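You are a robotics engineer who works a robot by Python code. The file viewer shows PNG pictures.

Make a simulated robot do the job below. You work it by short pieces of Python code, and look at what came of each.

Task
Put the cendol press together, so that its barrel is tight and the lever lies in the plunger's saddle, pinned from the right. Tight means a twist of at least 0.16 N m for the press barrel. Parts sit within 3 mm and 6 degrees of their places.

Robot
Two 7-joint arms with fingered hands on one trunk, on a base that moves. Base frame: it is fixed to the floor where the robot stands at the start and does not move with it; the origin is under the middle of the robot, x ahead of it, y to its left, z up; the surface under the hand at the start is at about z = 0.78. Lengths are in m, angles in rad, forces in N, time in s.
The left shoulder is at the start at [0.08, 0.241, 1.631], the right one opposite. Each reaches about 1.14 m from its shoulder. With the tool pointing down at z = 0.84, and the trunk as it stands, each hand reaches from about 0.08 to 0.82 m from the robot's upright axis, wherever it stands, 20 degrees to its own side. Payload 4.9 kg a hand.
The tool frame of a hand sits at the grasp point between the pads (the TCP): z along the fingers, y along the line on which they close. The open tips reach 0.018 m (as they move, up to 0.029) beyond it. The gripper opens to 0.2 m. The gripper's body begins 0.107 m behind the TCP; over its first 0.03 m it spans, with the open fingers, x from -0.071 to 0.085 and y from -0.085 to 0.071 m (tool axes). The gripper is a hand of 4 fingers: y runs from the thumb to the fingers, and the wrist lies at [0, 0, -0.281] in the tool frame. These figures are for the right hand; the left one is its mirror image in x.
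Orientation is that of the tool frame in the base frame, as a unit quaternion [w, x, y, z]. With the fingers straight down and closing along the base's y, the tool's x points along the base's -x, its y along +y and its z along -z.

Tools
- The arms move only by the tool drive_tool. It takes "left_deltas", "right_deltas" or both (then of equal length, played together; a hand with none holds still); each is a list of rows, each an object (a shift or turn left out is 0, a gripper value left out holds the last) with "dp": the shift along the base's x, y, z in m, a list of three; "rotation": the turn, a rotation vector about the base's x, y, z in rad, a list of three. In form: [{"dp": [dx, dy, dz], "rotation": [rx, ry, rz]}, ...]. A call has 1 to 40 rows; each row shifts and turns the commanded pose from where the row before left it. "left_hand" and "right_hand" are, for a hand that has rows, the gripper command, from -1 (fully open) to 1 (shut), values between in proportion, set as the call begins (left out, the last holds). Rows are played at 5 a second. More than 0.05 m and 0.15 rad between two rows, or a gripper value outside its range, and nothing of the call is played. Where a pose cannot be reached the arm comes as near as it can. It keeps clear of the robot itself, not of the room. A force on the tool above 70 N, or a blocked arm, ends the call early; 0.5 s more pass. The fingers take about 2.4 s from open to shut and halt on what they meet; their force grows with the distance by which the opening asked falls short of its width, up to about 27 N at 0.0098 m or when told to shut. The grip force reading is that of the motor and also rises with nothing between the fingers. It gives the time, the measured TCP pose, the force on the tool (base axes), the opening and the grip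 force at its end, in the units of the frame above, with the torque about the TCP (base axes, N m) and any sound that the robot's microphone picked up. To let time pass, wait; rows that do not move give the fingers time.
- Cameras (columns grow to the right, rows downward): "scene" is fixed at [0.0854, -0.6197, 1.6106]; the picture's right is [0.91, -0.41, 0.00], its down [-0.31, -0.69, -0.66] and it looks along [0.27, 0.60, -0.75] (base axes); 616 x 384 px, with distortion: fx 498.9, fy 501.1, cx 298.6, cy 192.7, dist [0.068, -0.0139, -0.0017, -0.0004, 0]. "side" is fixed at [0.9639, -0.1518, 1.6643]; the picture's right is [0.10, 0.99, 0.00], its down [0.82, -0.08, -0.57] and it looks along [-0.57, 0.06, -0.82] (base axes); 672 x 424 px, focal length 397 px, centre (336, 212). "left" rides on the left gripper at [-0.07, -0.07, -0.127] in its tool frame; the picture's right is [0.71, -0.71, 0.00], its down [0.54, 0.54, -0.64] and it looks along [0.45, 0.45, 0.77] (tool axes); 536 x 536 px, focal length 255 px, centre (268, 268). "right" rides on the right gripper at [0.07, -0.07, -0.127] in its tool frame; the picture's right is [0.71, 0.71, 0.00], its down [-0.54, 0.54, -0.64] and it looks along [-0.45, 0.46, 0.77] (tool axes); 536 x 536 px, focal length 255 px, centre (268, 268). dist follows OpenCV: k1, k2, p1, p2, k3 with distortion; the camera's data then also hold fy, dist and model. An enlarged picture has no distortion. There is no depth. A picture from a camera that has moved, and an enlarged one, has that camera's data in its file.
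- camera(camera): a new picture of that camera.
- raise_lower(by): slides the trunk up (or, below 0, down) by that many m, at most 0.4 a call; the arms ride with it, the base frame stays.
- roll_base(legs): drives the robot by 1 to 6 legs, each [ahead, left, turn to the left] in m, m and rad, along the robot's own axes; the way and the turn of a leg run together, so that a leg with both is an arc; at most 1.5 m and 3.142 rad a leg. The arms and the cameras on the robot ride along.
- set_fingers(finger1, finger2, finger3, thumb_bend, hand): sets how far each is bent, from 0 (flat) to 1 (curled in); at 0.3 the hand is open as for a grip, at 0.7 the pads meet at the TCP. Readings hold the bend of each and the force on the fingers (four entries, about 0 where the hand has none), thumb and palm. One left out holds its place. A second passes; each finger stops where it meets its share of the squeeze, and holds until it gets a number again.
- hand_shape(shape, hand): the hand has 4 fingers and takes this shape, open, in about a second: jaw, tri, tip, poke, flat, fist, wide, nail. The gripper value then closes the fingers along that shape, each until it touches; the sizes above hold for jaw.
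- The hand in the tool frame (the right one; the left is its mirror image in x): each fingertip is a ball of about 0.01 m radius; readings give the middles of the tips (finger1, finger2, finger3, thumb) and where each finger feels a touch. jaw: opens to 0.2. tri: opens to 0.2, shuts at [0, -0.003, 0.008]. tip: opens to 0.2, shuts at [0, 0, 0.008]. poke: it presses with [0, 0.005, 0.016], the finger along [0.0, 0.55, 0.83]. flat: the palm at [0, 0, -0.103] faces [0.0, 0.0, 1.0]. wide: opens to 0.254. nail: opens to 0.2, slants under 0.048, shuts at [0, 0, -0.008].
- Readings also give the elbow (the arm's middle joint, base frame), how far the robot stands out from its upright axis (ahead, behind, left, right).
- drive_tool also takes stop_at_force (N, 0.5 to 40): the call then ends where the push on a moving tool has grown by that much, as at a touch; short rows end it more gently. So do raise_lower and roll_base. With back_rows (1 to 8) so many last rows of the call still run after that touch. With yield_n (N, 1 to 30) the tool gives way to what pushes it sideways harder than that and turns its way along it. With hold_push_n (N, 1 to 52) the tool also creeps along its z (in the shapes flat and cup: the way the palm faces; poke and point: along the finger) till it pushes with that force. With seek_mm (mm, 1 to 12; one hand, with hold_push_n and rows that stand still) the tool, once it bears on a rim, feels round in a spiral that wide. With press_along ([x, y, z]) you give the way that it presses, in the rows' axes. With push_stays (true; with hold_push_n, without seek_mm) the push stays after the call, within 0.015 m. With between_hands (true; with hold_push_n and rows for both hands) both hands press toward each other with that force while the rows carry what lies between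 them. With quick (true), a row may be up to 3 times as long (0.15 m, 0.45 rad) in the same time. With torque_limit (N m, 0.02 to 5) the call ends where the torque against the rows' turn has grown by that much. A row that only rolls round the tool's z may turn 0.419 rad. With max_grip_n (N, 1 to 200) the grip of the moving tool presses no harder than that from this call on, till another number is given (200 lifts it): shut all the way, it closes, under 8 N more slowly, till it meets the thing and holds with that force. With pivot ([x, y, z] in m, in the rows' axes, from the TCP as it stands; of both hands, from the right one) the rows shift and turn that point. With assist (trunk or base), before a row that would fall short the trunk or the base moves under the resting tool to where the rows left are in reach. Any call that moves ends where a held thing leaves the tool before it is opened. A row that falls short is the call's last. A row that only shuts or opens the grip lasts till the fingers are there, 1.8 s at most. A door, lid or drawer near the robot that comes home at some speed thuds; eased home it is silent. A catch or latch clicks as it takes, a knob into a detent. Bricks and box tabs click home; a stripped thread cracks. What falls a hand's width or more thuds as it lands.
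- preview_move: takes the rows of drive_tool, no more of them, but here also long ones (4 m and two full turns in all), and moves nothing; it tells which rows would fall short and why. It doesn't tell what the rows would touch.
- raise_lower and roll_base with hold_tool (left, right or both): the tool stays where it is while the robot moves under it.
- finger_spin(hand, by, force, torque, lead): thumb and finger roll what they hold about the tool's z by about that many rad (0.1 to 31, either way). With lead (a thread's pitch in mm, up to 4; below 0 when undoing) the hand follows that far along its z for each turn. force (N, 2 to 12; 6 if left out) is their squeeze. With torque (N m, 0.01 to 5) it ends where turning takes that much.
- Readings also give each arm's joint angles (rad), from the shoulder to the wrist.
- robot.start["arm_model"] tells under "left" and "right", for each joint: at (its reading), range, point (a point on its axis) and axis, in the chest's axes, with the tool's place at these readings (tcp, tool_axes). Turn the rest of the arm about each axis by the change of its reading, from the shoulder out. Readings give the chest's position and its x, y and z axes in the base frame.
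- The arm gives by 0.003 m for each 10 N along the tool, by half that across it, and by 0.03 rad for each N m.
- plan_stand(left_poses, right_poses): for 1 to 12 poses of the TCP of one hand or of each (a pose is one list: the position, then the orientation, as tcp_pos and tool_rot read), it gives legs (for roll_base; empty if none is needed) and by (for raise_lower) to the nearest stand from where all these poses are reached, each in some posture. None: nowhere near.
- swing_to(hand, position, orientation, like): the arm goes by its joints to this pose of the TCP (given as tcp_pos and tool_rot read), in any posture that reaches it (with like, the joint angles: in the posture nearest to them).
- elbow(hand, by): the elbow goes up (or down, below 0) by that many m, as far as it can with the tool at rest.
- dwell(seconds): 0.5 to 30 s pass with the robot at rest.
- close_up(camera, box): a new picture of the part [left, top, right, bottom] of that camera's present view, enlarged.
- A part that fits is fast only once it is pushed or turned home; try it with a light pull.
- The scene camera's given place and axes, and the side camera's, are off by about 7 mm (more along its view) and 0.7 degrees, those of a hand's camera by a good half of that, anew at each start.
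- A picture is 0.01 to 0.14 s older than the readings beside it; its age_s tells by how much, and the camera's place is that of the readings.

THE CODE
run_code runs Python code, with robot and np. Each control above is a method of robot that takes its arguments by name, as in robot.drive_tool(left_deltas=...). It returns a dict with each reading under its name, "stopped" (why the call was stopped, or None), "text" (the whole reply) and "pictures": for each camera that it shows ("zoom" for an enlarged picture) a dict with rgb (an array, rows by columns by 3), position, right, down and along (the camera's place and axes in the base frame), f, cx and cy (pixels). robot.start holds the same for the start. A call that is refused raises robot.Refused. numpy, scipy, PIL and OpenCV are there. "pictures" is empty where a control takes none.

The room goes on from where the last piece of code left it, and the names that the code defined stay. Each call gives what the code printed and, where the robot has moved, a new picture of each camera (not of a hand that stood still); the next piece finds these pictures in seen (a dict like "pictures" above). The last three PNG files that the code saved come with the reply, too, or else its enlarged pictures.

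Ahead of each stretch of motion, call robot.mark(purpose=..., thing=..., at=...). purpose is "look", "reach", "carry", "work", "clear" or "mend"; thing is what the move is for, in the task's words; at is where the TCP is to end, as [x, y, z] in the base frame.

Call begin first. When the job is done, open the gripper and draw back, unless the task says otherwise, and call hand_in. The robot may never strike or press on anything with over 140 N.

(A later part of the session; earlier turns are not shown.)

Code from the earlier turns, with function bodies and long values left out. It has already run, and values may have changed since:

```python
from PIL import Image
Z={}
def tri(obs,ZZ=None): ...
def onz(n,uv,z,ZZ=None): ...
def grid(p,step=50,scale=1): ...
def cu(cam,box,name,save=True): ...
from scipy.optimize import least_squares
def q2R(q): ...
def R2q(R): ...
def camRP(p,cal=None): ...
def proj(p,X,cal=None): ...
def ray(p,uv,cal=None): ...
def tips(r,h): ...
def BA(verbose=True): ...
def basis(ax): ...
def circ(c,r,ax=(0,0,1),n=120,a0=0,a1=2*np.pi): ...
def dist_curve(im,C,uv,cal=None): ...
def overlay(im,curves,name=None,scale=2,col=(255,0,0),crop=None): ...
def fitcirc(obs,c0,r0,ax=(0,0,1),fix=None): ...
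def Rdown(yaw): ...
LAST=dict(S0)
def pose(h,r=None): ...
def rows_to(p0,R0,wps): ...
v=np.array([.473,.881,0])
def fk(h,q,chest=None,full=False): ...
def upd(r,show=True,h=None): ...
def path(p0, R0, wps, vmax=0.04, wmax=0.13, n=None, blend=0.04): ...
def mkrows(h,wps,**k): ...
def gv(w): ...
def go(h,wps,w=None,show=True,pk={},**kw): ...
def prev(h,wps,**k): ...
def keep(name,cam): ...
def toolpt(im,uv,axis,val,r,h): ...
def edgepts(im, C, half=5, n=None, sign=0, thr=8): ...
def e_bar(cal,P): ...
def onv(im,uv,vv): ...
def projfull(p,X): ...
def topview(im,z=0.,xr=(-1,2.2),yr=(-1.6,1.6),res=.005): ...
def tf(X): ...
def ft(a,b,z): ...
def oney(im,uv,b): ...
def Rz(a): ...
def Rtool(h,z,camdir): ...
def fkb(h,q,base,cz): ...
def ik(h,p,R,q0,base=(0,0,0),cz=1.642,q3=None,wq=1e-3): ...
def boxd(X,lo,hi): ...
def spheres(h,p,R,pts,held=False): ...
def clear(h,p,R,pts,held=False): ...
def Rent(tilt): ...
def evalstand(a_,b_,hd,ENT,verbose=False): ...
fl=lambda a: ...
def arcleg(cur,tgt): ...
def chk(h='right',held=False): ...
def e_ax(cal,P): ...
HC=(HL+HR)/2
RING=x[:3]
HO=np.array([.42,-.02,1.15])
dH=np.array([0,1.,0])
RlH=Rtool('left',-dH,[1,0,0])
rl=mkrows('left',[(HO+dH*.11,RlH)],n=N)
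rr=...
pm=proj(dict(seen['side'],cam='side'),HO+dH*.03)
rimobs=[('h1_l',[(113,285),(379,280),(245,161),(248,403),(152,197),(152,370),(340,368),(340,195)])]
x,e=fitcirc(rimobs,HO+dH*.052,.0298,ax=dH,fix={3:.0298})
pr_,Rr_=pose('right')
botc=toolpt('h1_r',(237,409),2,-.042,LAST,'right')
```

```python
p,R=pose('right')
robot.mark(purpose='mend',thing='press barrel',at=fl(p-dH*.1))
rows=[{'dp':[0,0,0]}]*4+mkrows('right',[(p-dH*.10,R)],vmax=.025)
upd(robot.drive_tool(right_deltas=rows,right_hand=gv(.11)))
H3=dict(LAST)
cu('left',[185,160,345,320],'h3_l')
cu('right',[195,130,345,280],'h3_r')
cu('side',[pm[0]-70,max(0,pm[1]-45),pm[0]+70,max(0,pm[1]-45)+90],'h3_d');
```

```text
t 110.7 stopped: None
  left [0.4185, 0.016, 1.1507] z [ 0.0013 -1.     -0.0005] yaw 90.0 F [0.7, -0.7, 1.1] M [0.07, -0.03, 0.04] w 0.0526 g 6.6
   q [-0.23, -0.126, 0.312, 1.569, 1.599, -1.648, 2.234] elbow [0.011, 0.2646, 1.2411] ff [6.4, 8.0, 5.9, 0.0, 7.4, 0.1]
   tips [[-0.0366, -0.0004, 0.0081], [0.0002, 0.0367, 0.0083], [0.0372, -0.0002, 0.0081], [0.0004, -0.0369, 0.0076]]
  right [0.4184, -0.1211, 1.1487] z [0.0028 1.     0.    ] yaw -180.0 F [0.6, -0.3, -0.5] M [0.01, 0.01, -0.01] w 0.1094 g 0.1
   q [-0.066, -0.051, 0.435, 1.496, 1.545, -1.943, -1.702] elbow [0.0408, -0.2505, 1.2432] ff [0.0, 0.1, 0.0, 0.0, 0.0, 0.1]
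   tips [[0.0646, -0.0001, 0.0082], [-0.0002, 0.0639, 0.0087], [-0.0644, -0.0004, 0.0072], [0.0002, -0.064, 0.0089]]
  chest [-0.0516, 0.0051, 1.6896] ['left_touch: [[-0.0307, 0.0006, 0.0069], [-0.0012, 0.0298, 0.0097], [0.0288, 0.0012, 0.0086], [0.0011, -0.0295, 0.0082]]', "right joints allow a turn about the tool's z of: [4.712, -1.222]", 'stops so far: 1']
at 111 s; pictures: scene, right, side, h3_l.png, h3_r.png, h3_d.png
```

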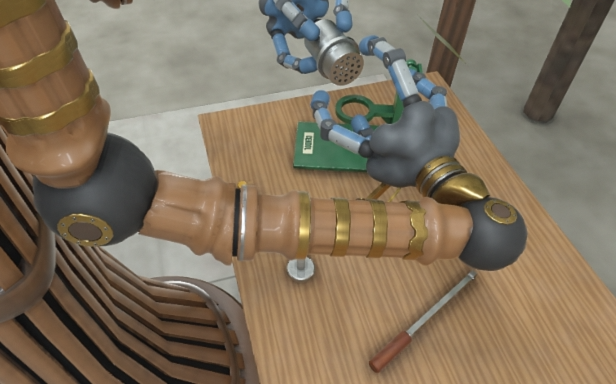

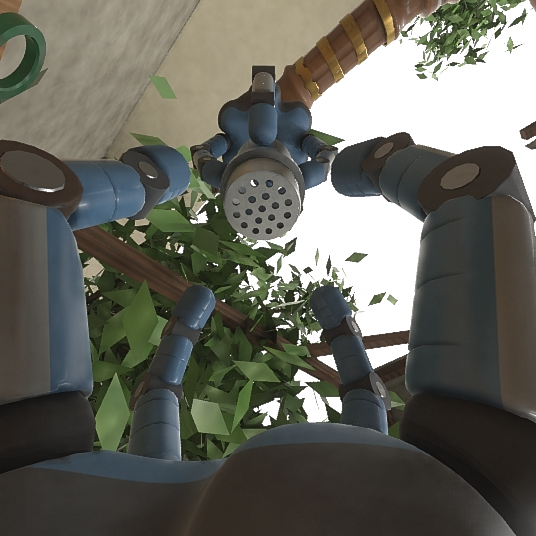

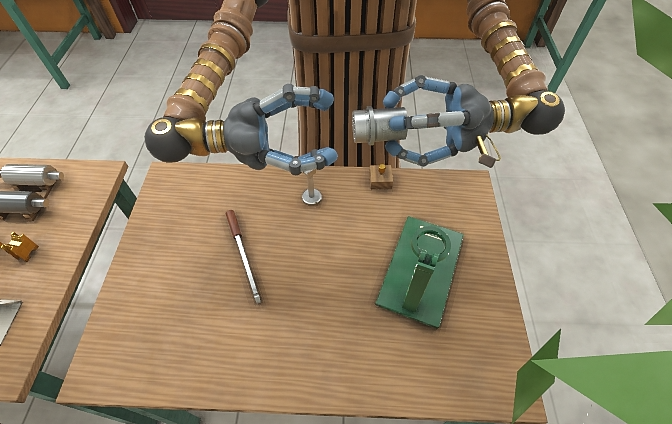

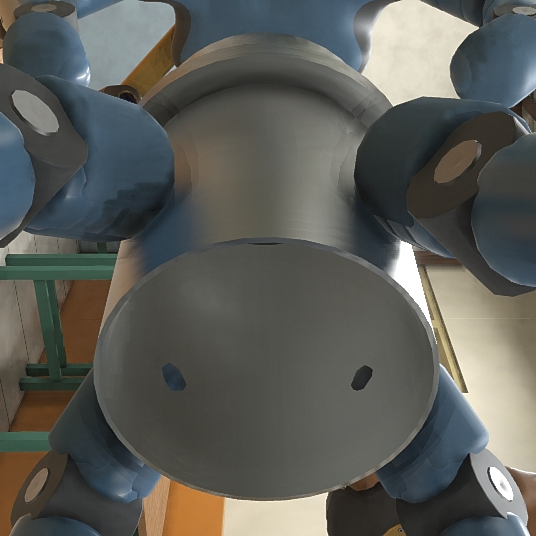

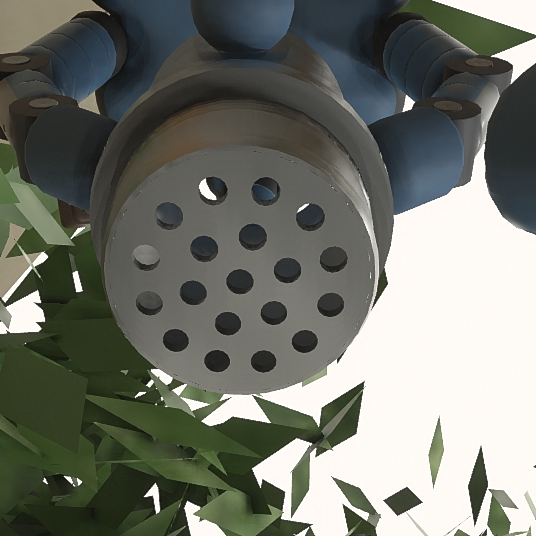

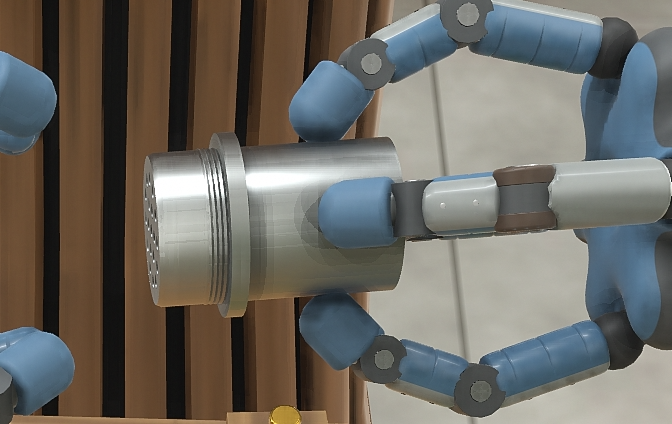

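```python
pl_,Rl_=pose('left')
x,e=fitcirc([('h3_l',[(94,365),(438,362),(265,238),(267,500),(145,274),(145,463),(388,460),(388,272)])],pl_+Rl_@[0,0,-.016],.0298,ax=dH,fix={3:.0298});print('rim in left tool',Rl_.T@(x[:3]-pl_),e)
o,d=ray('h3_r',(240,281));X=o+d*((x[1]-.094-o[1])/d[1]);print('bottom in left tool',Rl_.T@(X-pl_))
Y0=np.radians(17)
wl=[([.50,.10,1.07],Rdown(Y0)),([RING[0],RING[1],1.002],Rdown(Y0))]
wr=[([.31,-.165,1.06],Rdown(np.radians(8)))]
b=LAST['robot x, y, heading']
for h,w in (('right',wr),('left',wl)):
    q=np.array(LAST[h+'_joint angles'])
    for p,R in path(*pose(h),w): q,e=ik(h,p,R,q,b,1.69)
    print(h,q,e,fkb(h,q,b,1.69)[2][3])
rl=mkrows('left',wl,vmax=.025,wmax=.11,blend=.02);rr=mkrows('right',wr,n=len(rl));print(len(rl))
t=robot.preview_move(left_deltas=rl,right_deltas=rr)['text'];print(t)
if t.startswith('every row'):
    robot.mark(purpose='carry',thing='press barrel',at=[float(RING[0]),float(RING[1]),.965])
    upd(robot.drive_tool(left_deltas=rl,right_deltas=rr))
```

```text
rim in left tool [-0.0016 -0.0006 -0.0161] 2.6
bottom in left tool [-0.0026  0.004   0.0779]
right [-0.4575 -0.351   0.163   2.223   0.0585 -1.8759 -1.3986] 2.0680335216580954e-07 [-0.0773 -0.2872  1.2561]
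left [-0.3777  0.1887  0.1229  1.5416 -0.0232 -1.7289  2.1309] 1.9713729600174144e-07 [0.1456 0.2084 1.2586]
21
every row is in reach
left fingertips at the last pose, as now bent (base frame): [[0.58, 0.111, 0.992], [0.534, 0.136, 0.991], [0.509, 0.09, 0.992], [0.555, 0.066, 0.992]]
right fingertips at the last pose, as now bent (base frame): [[0.246, -0.172, 1.052], [0.301, -0.1, 1.052], [0.373, -0.155, 1.052], [0.319, -0.227, 1.052]]
t 115.9 stopped: None
  left [0.544, 0.1003, 0.9993] z [ 0.  0. -1.] yaw 16.9 F [0.2, 0.2, 0.4] M [-0.01, -0.02, 0.0] w 0.0532 g 7.7
   q [-0.375, 0.18, 0.124, 1.552, -0.023, -1.728, 2.124] elbow [0.141, 0.2055, 1.2547] ff [6.3, 7.5, 6.3, 0.1, 7.7, 0.1]
   tips [[-0.0366, -0.0004, 0.0081], [0.0002, 0.0367, 0.0083], [0.0372, -0.0002, 0.0081], [0.0004, -0.0369, 0.0076]]
  right [0.3095, -0.163, 1.0598] z [ 0.0019  0.0021 -1.    ] yaw 7.8 F [0.0, 0.0, 0.5] M [0.01, -0.03, -0.01] w 0.1094 g 0.0
   q [-0.482, -0.356, 0.169, 2.229, 0.061, -1.871, -1.372] elbow [-0.0771, -0.2968, 1.2561] ff [0.1, 0.0, 0.0, 0.0, 0.0, 0.0]
   tips [[0.0646, -0.0001, 0.0082], [-0.0002, 0.0639, 0.0087], [-0.0644, -0.0004, 0.0072], [0.0006, -0.0648, 0.0085]]
  chest [-0.0514, 0.0047, 1.6891] ['left_touch: [[-0.029, 0.0003, 0.008], [0.0, 0.0303, 0.0093], [0.0298, -0.0004, 0.0079], [0.0011, -0.0286, 0.008]]', "left joints allow a turn about the tool's z of: [5.236, -0.873]", "right joints allow a turn about the tool's z of: [3.142, -2.443]", 'stops so far: 1']
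at 116 s; pictures: scene, right, left, side
```

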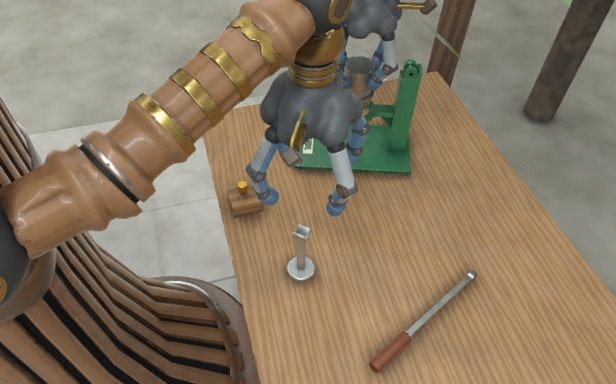

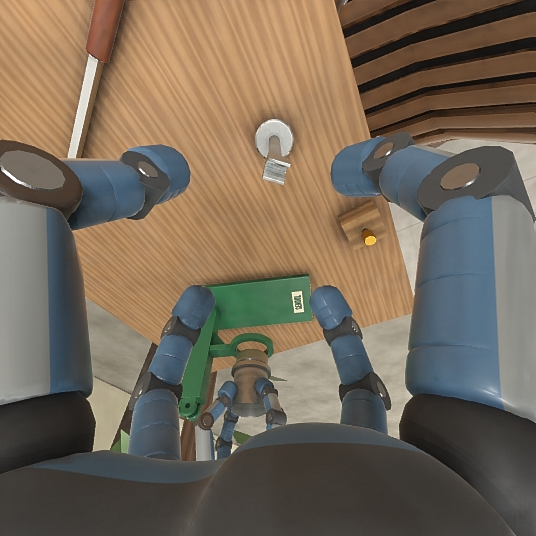

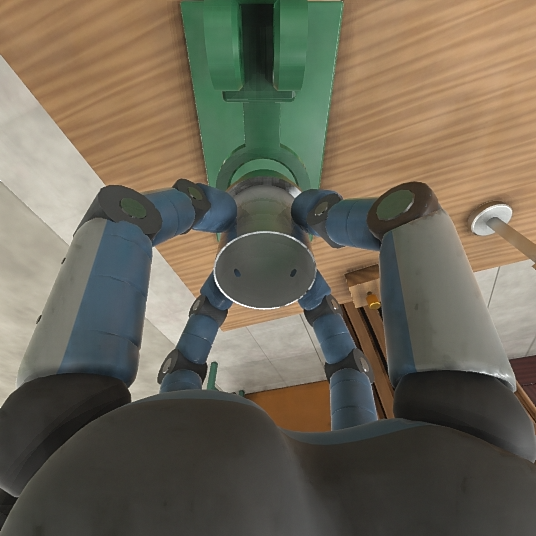

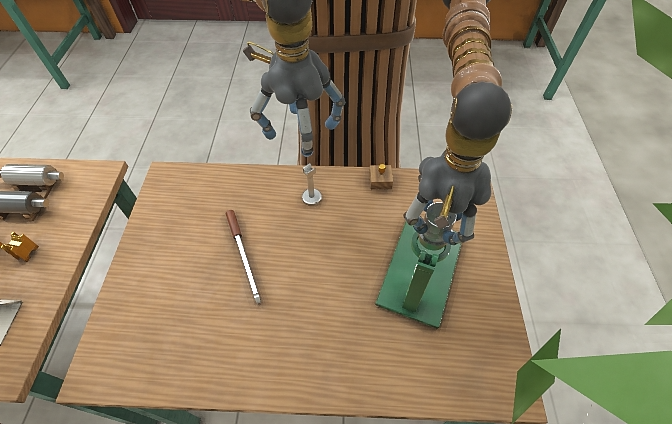

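```python
B1=dict(LAST)
cu('right',[205,325,295,415],'b1_r')
cu('side',[382,195,494,266],'b1_d')
cu('left',[195,130,335,320],'b1_l')
```

```text
at 116 s; pictures: b1_r.png, b1_d.png, b1_l.png
```

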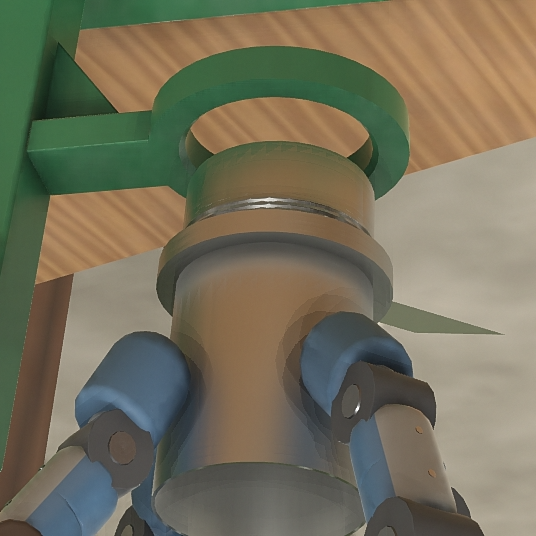

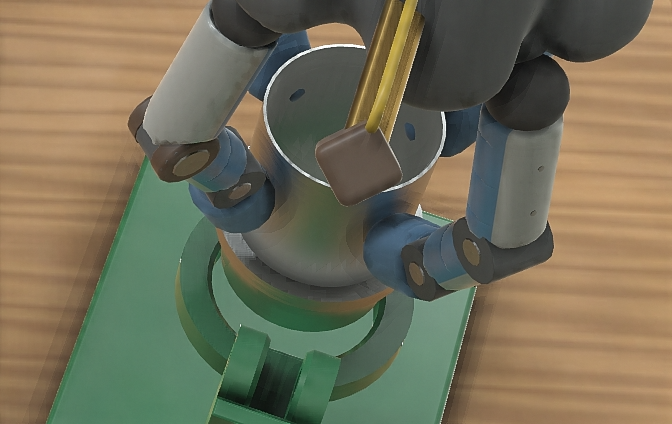

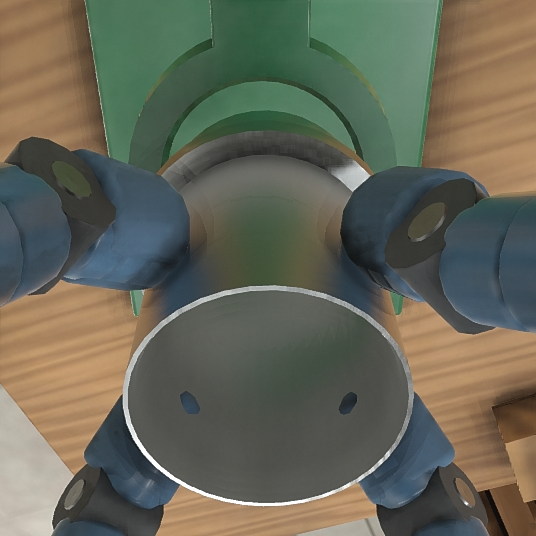

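```python
cu('left',[195,0,325,130],'b1_fork')
cu('scene',[312,52,414,126],'b1_s')
cu('right',[230,110,320,200],'b1_pl')
```

```text
at 116 s; pictures: b1_fork.png, b1_s.png, b1_pl.png
```

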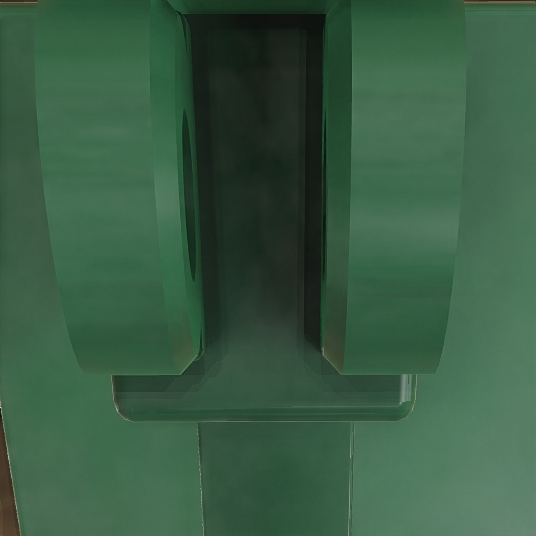

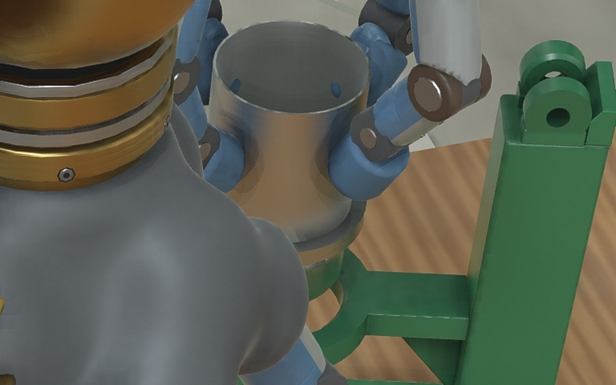

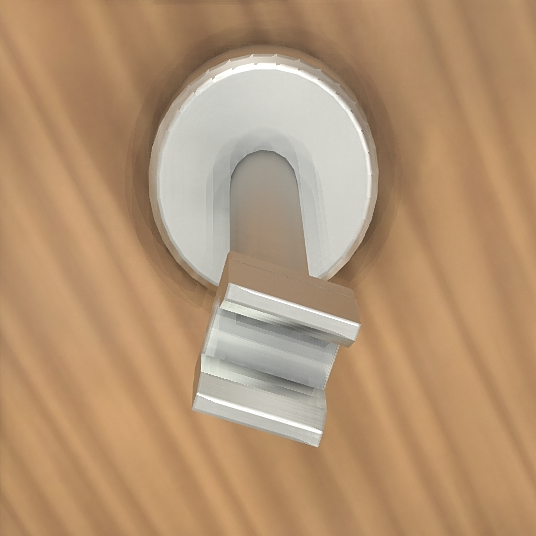

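```python
def shiftim(im,sh):
    p=dict(Z[im]);p['cx']=p['cx']+sh[0];p['cy']=p['cy']+sh[1];return p
def barcurves(c,t):
    ax=np.array([t[0],t[1],1.]);ax/=np.linalg.norm(ax)
    return {'rim':circ(c,.0299,ax),'ft':circ(c-ax*.0612,.0357,ax),'fb':circ(c-ax*.0675,.0357,ax),'bot':circ(c-ax*.0938,.0287,ax)},ax
rc={'ro':circ(RING,.0426),'ri':circ(RING,.0328),'rob':circ(RING-[0,0,.012],.0426),'rib':circ(RING-[0,0,.012],.0303)}
OB={'b1_r':{'rob':[(275,46),(200,61),(350,61)],'ro':[(280,80),(409,152),(200,98),(370,107)],'bot':[(280,141),(235,148),(330,152),(205,163)],'ft':[(275,232),(157,283),(393,283)],'rim':[(255,463),(154,492),(320,471)]},
'b1_d':{'rim':[(263,110),(446,125),(345,44),(300,170),(420,173)],'bot':[(310,332),(255,308),(360,318)],'ro':[(180,262),(200,322),(403,341)]},
'b1_l':{'rim':[(123,395),(413,393),(268,285),(268,505)],'bot':[(267,110),(225,119),(310,119)],'ro':[(213,46),(310,46),(137,165),(390,165)]},
'b1_s':{'rim':[(213,62),(370,72),(290,20),(293,112)],'ro':[(367,271),(367,313)]}}
ims=list(OB)
def f(x):
    bc,ax=barcurves(x[:3],x[3:5]);bc.update(rc);r=[]
    for i,im in enumerate(ims):
        sh=x[5+2*i:7+2*i];p=shiftim(im,sh)
        for k,L in OB[im].items(): r+=[dist_curve(p,bc[k],uv) for uv in L]
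        r+=list(sh/(1.5 if im[-1] in 'ds' else 6))
    return r
s=least_squares(f,[.544,.1,1.015,0,0]+[0]*8,x_scale=[.001]*3+[.01]*2+[1]*8);x=s.x
bc,ax=barcurves(x[:3],x[3:5]);print(x,np.round(s.fun,1));print('tilt deg',np.degrees(x[3:5]),'bottom',x[:3]-ax*.0938,'ring',RING,'tcp',pose('left')[0],'grip pt',x[:3]-ax*.024)
cv=list(bc.values())+list(rc.values())
a=[overlay(shiftim(im,x[5+2*i:7+2*i]),cv,scale=2) for i,im in enumerate(ims)]
Image.fromarray(np.hstack([a[0],a[2]])).save('o1.png');Image.fromarray(a[1]).save('o2.png')
```

```text
[ 0.5433  0.0983  1.0153 -0.002  -0.0064  3.0306  5.7379  2.2855  0.3884  2.6036 -2.513  -0.0144 -0.8034] [ 2.2  1.5  0.2  1.  -0.4 -3.9 -3.2  2.8  1.1  1.1  0.4 -1.4 -0.4  2.2 -1.9  1.2 -1.7  0.5  1.   0.8 -0.7 -2.1  0.9 -2.4  2.2 -2.5  2.6  1.9 -4.8
 -1.   1.5  0.3 -0.9 -1.1 -1.5  1.   0.1  0.6  0.5  1.1  0.9 -7.4 -7.   0.4 -0.4 -1.4 -0.1 -1.  -1.4 -0.7 -0.6 -0.  -0.5]
tilt deg [-0.1143 -0.3683] bottom [0.5435 0.0989 0.9215] ring [0.5453 0.0997 0.9071] tcp [0.544  0.1003 0.9993] grip pt [0.5434 0.0985 0.9913]
at 116 s; pictures: o2.png
```

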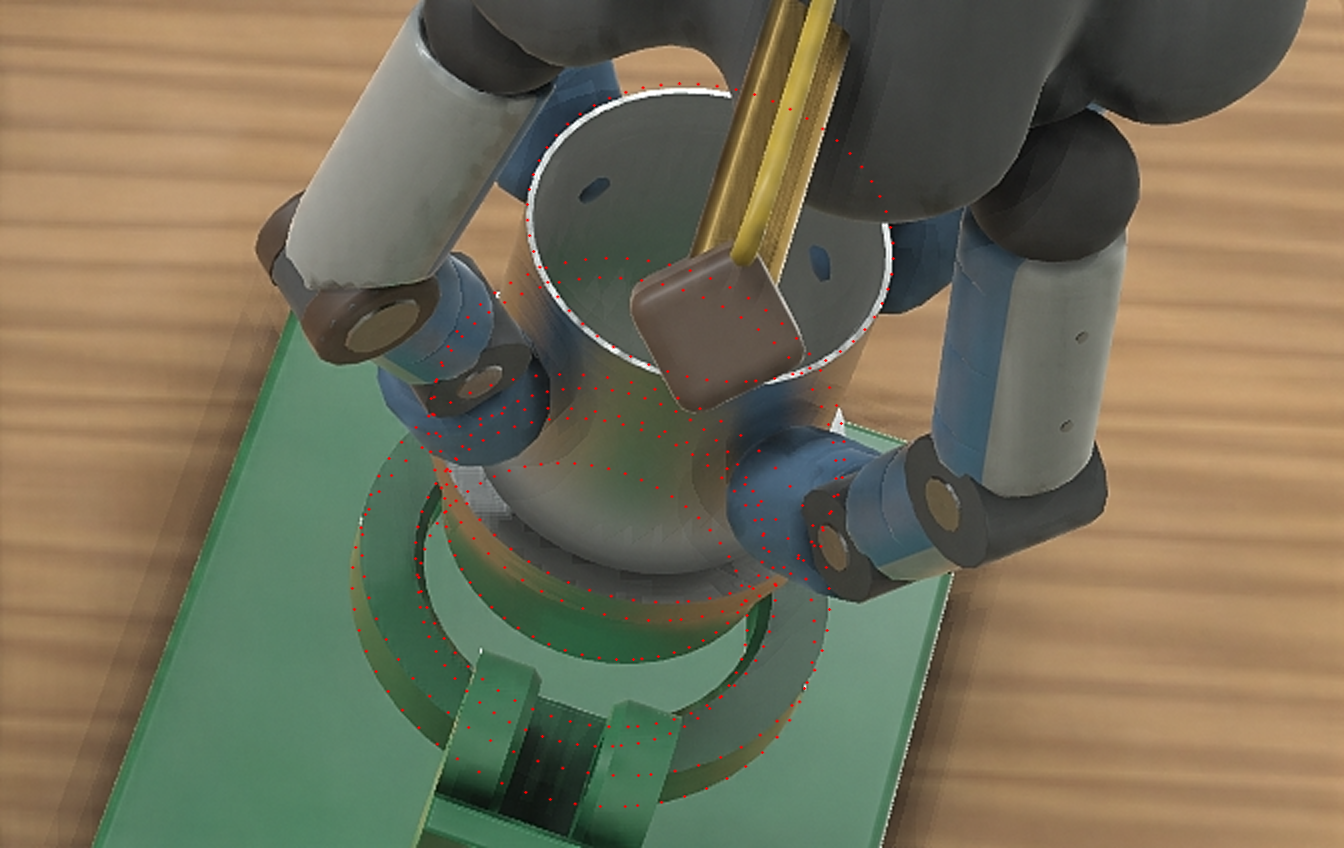

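```python
BX=np.array([.5458,.1011])
p,R=pose('left')
rows=rows_to(p,R,[([*BX,p[2]-.006],Rdown(Y0)),([*BX,p[2]-.012],Rdown(Y0))])+[{'dp':[0,0,-.004]}]*4+[{'dp':[0,0,-.002]}]*8
robot.mark(purpose='carry',thing='press barrel',at=[*fl(BX),.964])
upd(robot.drive_tool(left_deltas=rows,stop_at_force=4),h='left')
cu('right',[205,315,295,405],'b2_r')
cu('side',[382,195,494,266],'b2_d');
```

```text
t 119.0 stopped: stopped in row 12 (left hand): the force on the tool changed by as much as was asked; the commanded pose now lies on the row's line, as far along as the tool got
  left [0.5463, 0.1015, 0.9648] z [ 0.0023 -0.0017 -1.    ] yaw 17.0 F [-1.9, -0.6, 0.6] M [-0.08, -0.06, 0.04] w 0.0537 g 6.9
   q [-0.372, 0.183, 0.126, 1.464, -0.023, -1.642, 2.122] elbow [0.1389, 0.2061, 1.2564] ff [6.0, 8.6, 6.2, 0.0, 7.7, 0.1]
   tips [[-0.037, 0.0003, 0.0068], [0.0002, 0.0367, 0.0083], [0.0372, -0.0002, 0.0081], [0.0004, -0.0369, 0.0076]]
  chest [-0.052, 0.0047, 1.6891] ['left_touch: [[-0.0292, 0.0004, 0.007], [-0.0006, 0.0302, 0.0088], [0.0304, 0.0003, 0.0079], [0.0, -0.0289, 0.008]]', "left joints allow a turn about the tool's z of: [5.236, -0.873]", 'stops so far: 1', "stopped in row 12 (left hand): the force on the tool changed by as much as was asked; the commanded pose now lies on the row's line, as far along as the tool got"]
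at 119 s; pictures: scene, left, side, b2_r.png, b2_d.png
```

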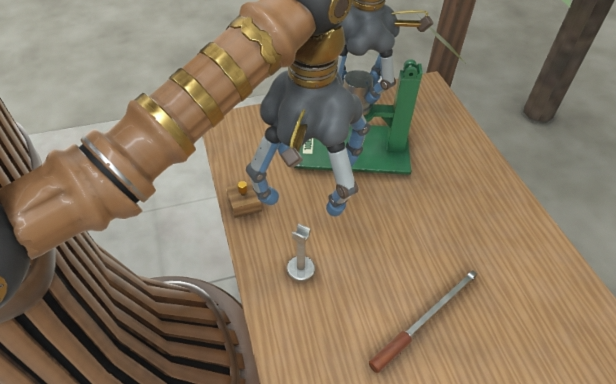

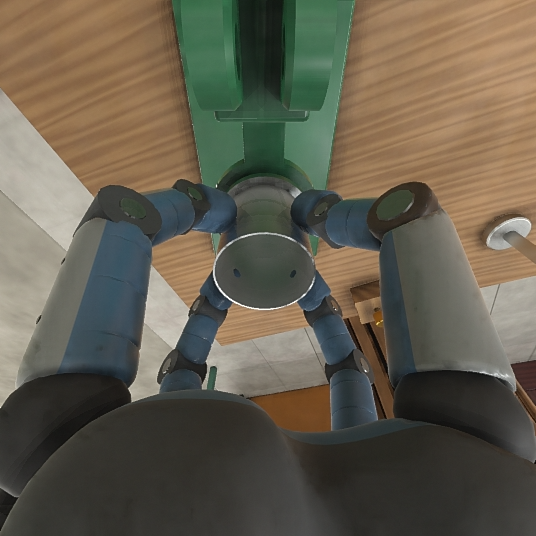

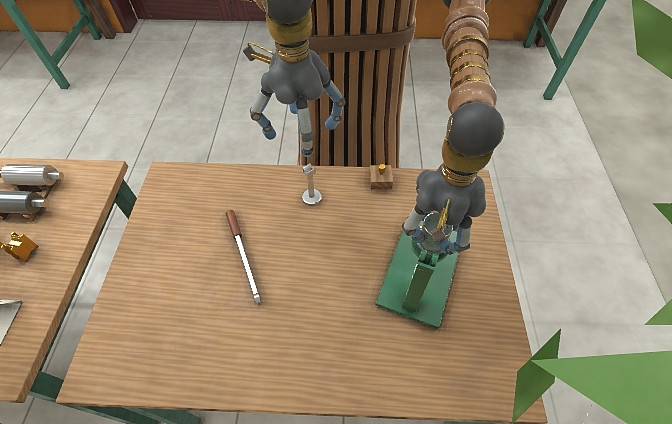

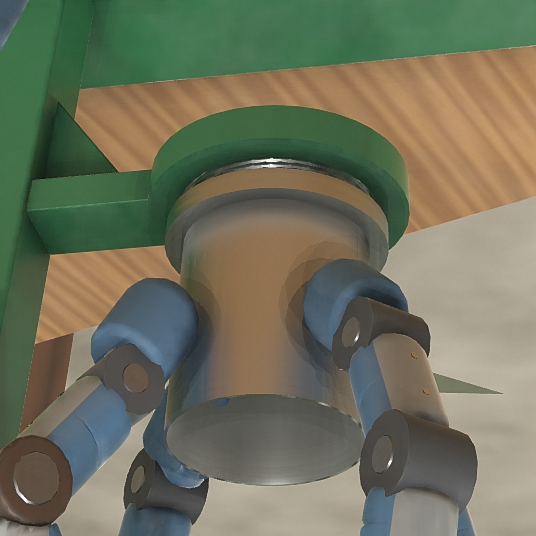

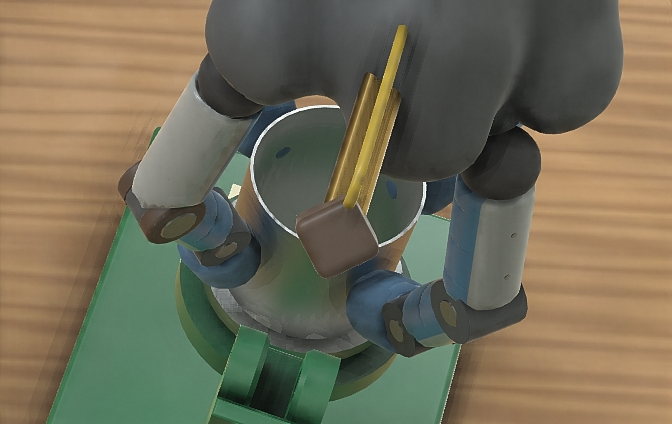

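```python
B2=dict(LAST)
for off in (.012,.0135,.015):
    print(off,'th',toolpt('b1_s',(428,95),0,off,B1,'left'),toolpt('b1_d',(190,162),0,-off,B1,'left'),toolpt('b2_r',(42,479),0,off,B2,'left'),'f1',toolpt('b1_d',(469,251),1,-off,B1,'left'),'f3',toolpt('b2_r',(383,455),1,-off,B2,'left'))
p,R=pose('left',B1)
def tc(c,r,ax): return circ(p+R@np.array(c),r,R@np.array(ax,float))
cv=[tc([s*.0125,-.0755,-.049],.0105,[1,0,0]) for s in(1,-1)]+[tc([-.074,s*.0125,-.049],.0105,[0,1,0]) for s in(1,-1)]+[circ(HC+s*v*.017,.0124,v) for s in (1,-1)]
overlay('b1_s',cv,'o1');overlay('b1_d',cv,'o2');
```

```text
0.012 th [ 0.012  -0.0759 -0.0483] [-0.012  -0.0761 -0.0499] [ 0.012  -0.0732 -0.0489] f1 [-0.0712 -0.012  -0.0459] f3 [ 0.0745 -0.012  -0.0493]
0.0135 th [ 0.0135 -0.0771 -0.0496] [-0.0135 -0.0775 -0.0528] [ 0.0135 -0.0739 -0.0495] f1 [-0.0723 -0.0135 -0.0486] f3 [ 0.0765 -0.0135 -0.0504]
0.015 th [ 0.015  -0.0782 -0.0509] [-0.015  -0.0788 -0.0557] [ 0.015  -0.0745 -0.0502] f1 [-0.0734 -0.015  -0.0513] f3 [ 0.0786 -0.015  -0.0515]
at 119 s; pictures: o1.png, o2.png
```

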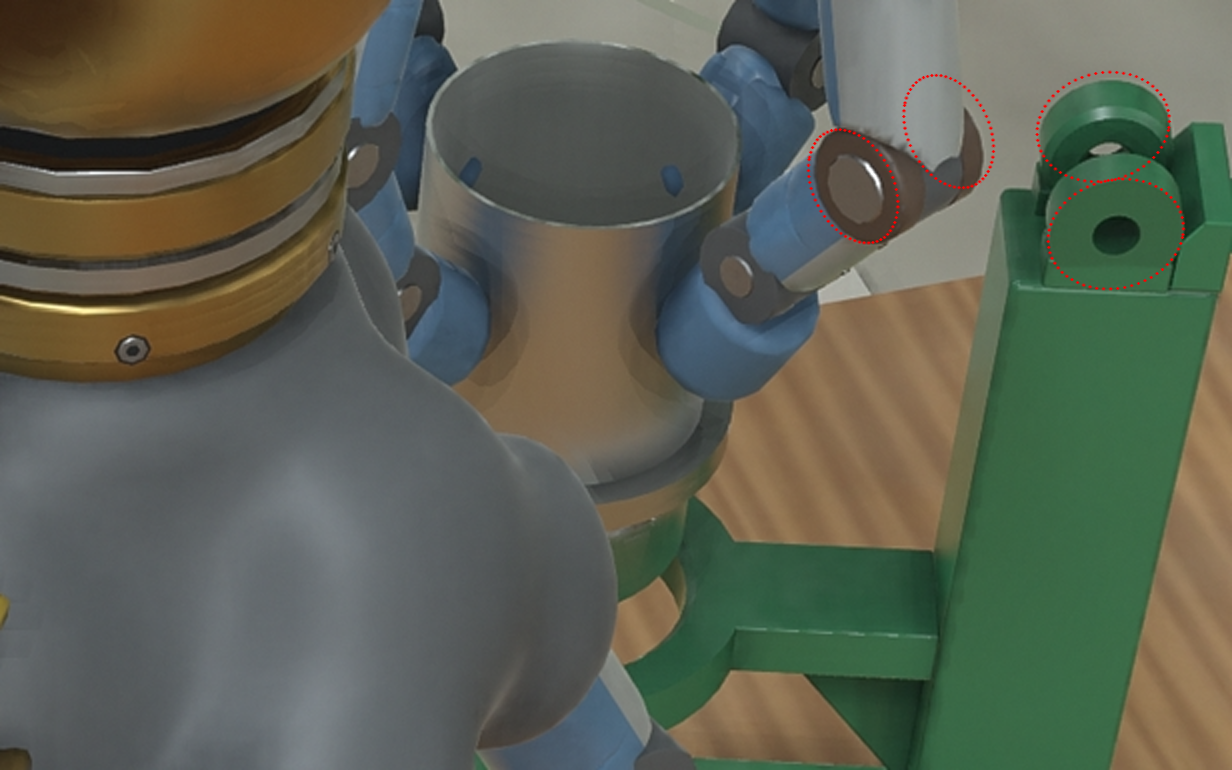

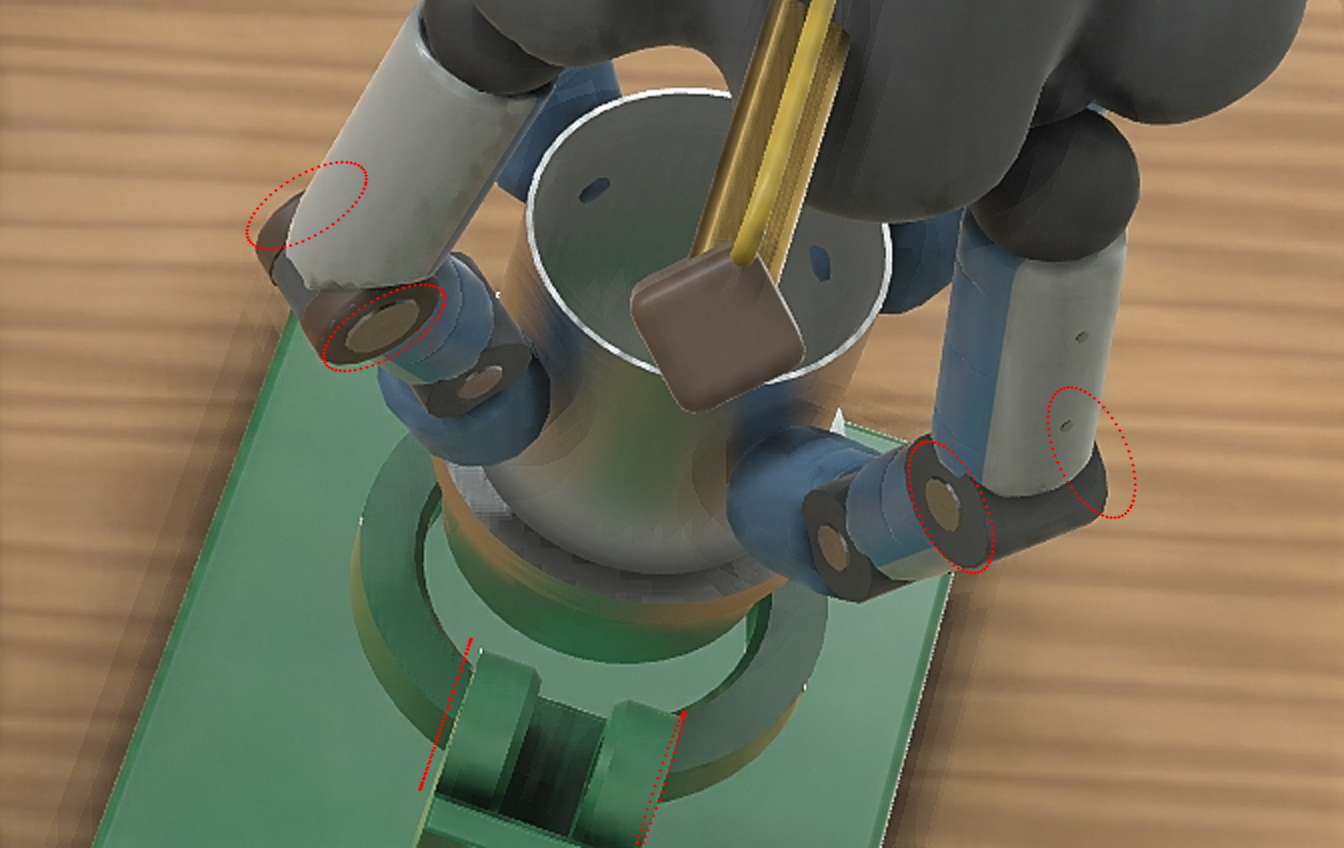

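```python
BX=np.array([.5458,.1010]);YS=np.radians(40)
robot.mark(purpose='work',thing='press barrel',at=[*fl(BX),.9745])
rows=[{'dp':[0,0,0]}]*3+mkrows('left',[([*BX,.9745],Rdown(YS))],vmax=.005,wmax=.13)
upd(robot.drive_tool(left_deltas=rows,left_hand=gv(.071)),h='left')
cu('right',[205,315,295,405],'b3_r')
cu('side',[382,195,494,266],'b3_d');
```

```text
t 122.7 stopped: None
  left [0.5471, 0.1013, 0.9728] z [-0.0026  0.0012 -1.    ] yaw 39.5 F [0.5, 0.3, -0.3] M [-0.02, -0.02, -0.05] w 0.0704 g 0.1
   q [-0.403, 0.187, 0.162, 1.48, -0.031, -1.667, 2.51] elbow [0.1423, 0.2044, 1.2578] ff [0.0, 0.0, 0.1, 0.1, 0.0, 0.1]
   tips [[-0.0441, 0.0002, 0.008], [0.0001, 0.0455, 0.0081], [0.0455, -0.0002, 0.008], [-0.0002, -0.045, 0.0078]]
  chest [-0.0515, 0.0047, 1.6891] ["left joints allow a turn about the tool's z of: [5.585, -0.524]", 'stops so far: 1']
at 123 s; pictures: scene, left, side, b3_r.png, b3_d.png
```

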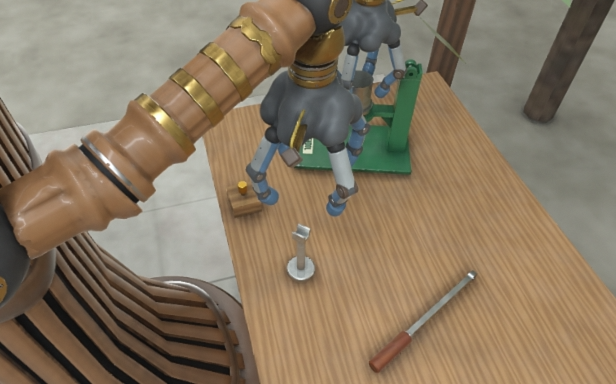

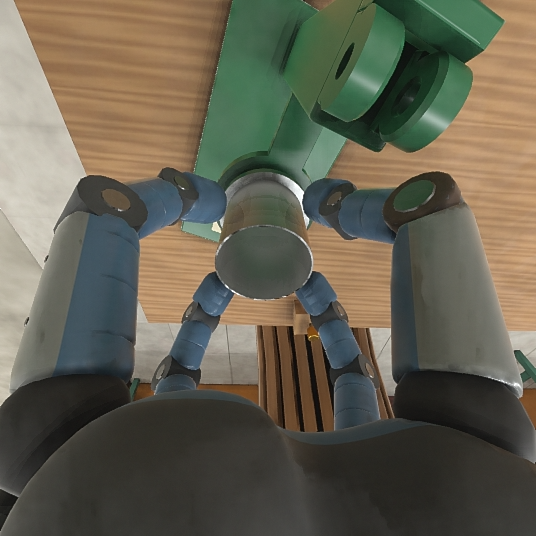

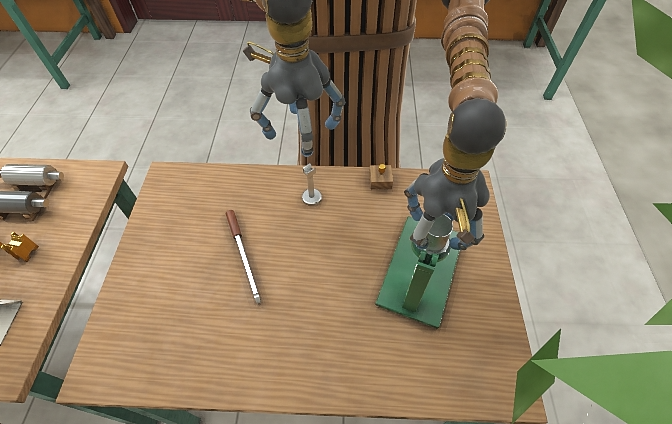

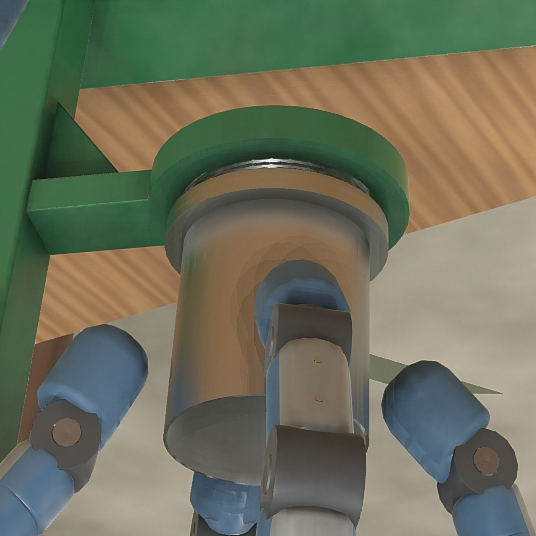

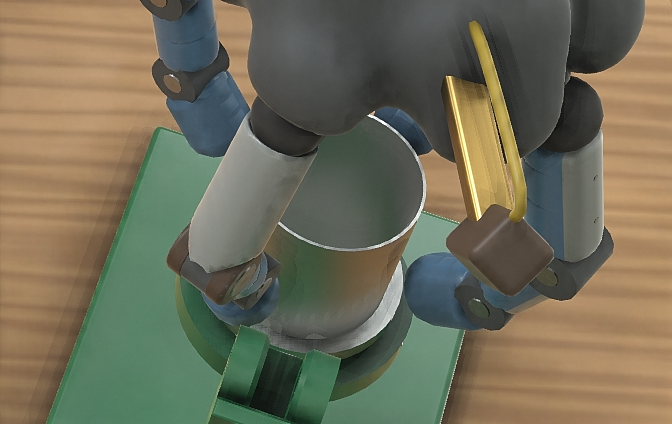

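```python
B3=dict(LAST)
cu('left',[300,0,500,170],'b3_fork')
cu('left',[185,160,345,320],'b3_l')
upd(robot.drive_tool(left_deltas=[{'dp':[-.0012,-.0003,.0015]}]+[{'dp':[0,0,0]}]*8,left_hand=1,max_grip_n=7),h='left')
cu('left',[185,160,345,320],'b4_l');B4=dict(LAST)
```

```text
t 124.6 stopped: None
  left [0.5462, 0.0997, 0.9756] z [-0.0026  0.0012 -1.    ] yaw 39.7 F [0.5, -1.2, -0.8] M [-0.01, -0.02, 0.04] w 0.0546 g 7.2
   q [-0.405, 0.185, 0.162, 1.487, -0.03, -1.672, 2.513] elbow [0.1421, 0.2048, 1.2574] ff [6.0, 6.5, 5.1, 0.0, 7.2, 0.0]
   tips [[-0.038, 0.0003, 0.0086], [0.0003, 0.0383, 0.0075], [0.0359, -0.0001, 0.008], [0.0001, -0.0362, 0.0079]]
  chest [-0.0515, 0.0046, 1.6891] ['left_mean force: [0.14, -0.31, 0.43]', 'left_touch: [[-0.0314, -0.0006, 0.0079], [0.0003, 0.0301, 0.0074], [0.0288, 0.0011, 0.0074], [0.0003, -0.0284, 0.0087]]', 'right_mean force: [-0.04, 0.09, 0.0]', "left joints allow a turn about the tool's z of: [5.585, -0.524]", 'stops so far: 1']
at 125 s; pictures: scene, left, side, b3_fork.png, b3_l.png, b4_l.png
```

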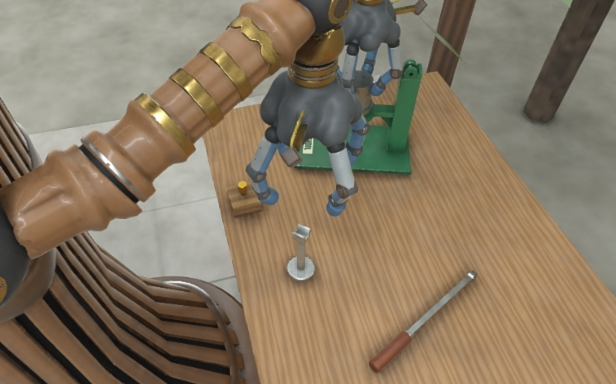

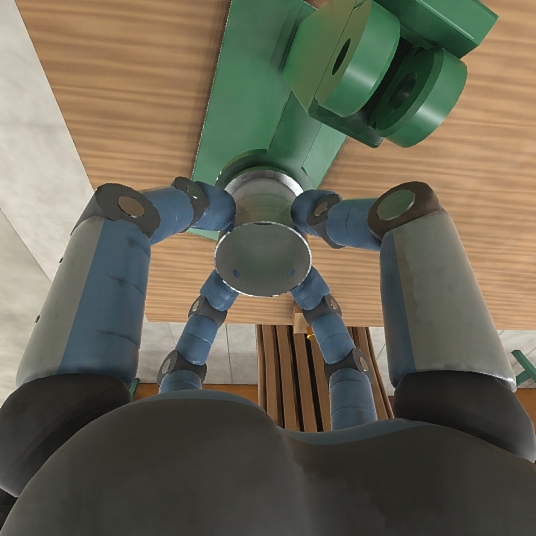

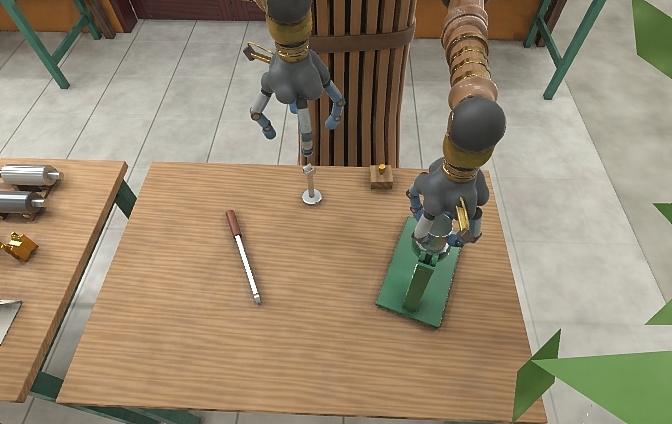

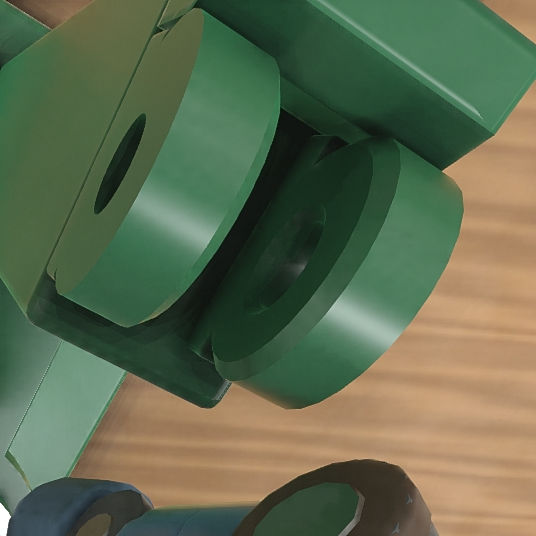

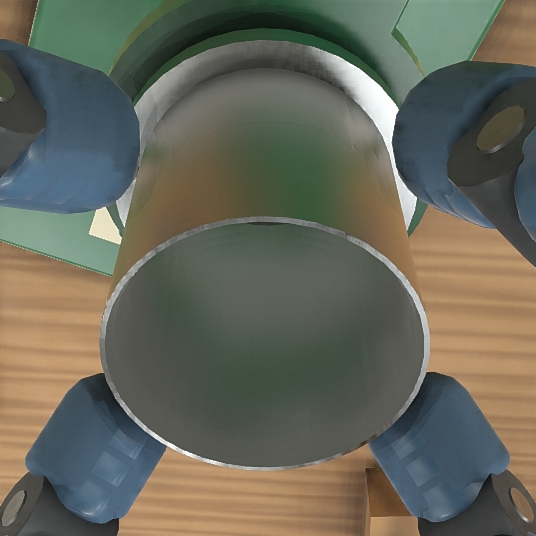

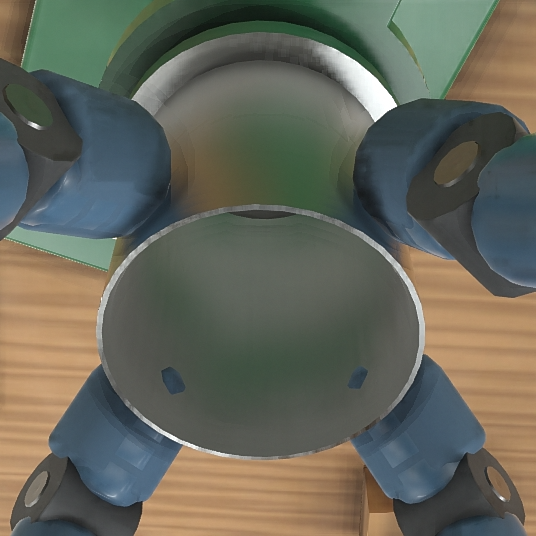

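```python
def turnrows(total,step,dz=0.):
    N=int(np.ceil(abs(total)/step+1.5));k=np.arange(N)+.5;w=np.minimum(1,np.minimum(k,N-k)/1.5);w/=w.sum()
    return [{'rotation':[0,0,float(total*a)],'dp':[0,0,float(dz*a)]} for a in w]
def gripc(h):
    t=np.array(LAST[h+'_fingertips']);return np.array([(t[0,0]+t[2,0])/2,(t[1,1]+t[3,1])/2,0])
p,R=pose('left');pv=R@gripc('left');print(pv)
robot.mark(purpose='work',thing='press barrel',at=[*fl(BX),.973])
upd(robot.drive_tool(left_deltas=turnrows(-5.40,.25),hold_push_n=3,torque_limit=.2,pivot=fl(pv)),h='left')
cu('right',[205,315,295,405],'b5_r')
cu('side',[382,195,494,266],'b5_d');
```

```text
[0.0001 0.0015 0.    ]
t 129.8 stopped: None
  left [0.5465, 0.1009, 0.9726] z [ 0.0014 -0.0042 -1.    ] yaw 90.5 F [-2.0, -1.3, 2.0] M [-0.05, 0.06, 0.04] w 0.0542 g 6.7
   q [0.042, 0.194, -0.372, 1.484, 0.072, -1.658, -2.798] elbow [0.1536, 0.2363, 1.2583] ff [5.8, 8.4, 5.4, 0.0, 7.8, 0.0]
   tips [[-0.0383, -0.0006, 0.0071], [0.0013, 0.0383, 0.0078], [0.0355, 0.0012, 0.0077], [0.0001, -0.0362, 0.0079]]
  chest [-0.0521, 0.0047, 1.6891] ['left_touch: [[-0.0301, -0.0011, 0.0071], [0.0001, 0.0303, 0.0075], [0.0284, 0.0005, 0.0084], [-0.0001, -0.0276, 0.0083]]', "left joints allow a turn about the tool's z of: [0.175, -5.934]", 'stops so far: 1']
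at 130 s; pictures: scene, left, side, b5_r.png, b5_d.png
```

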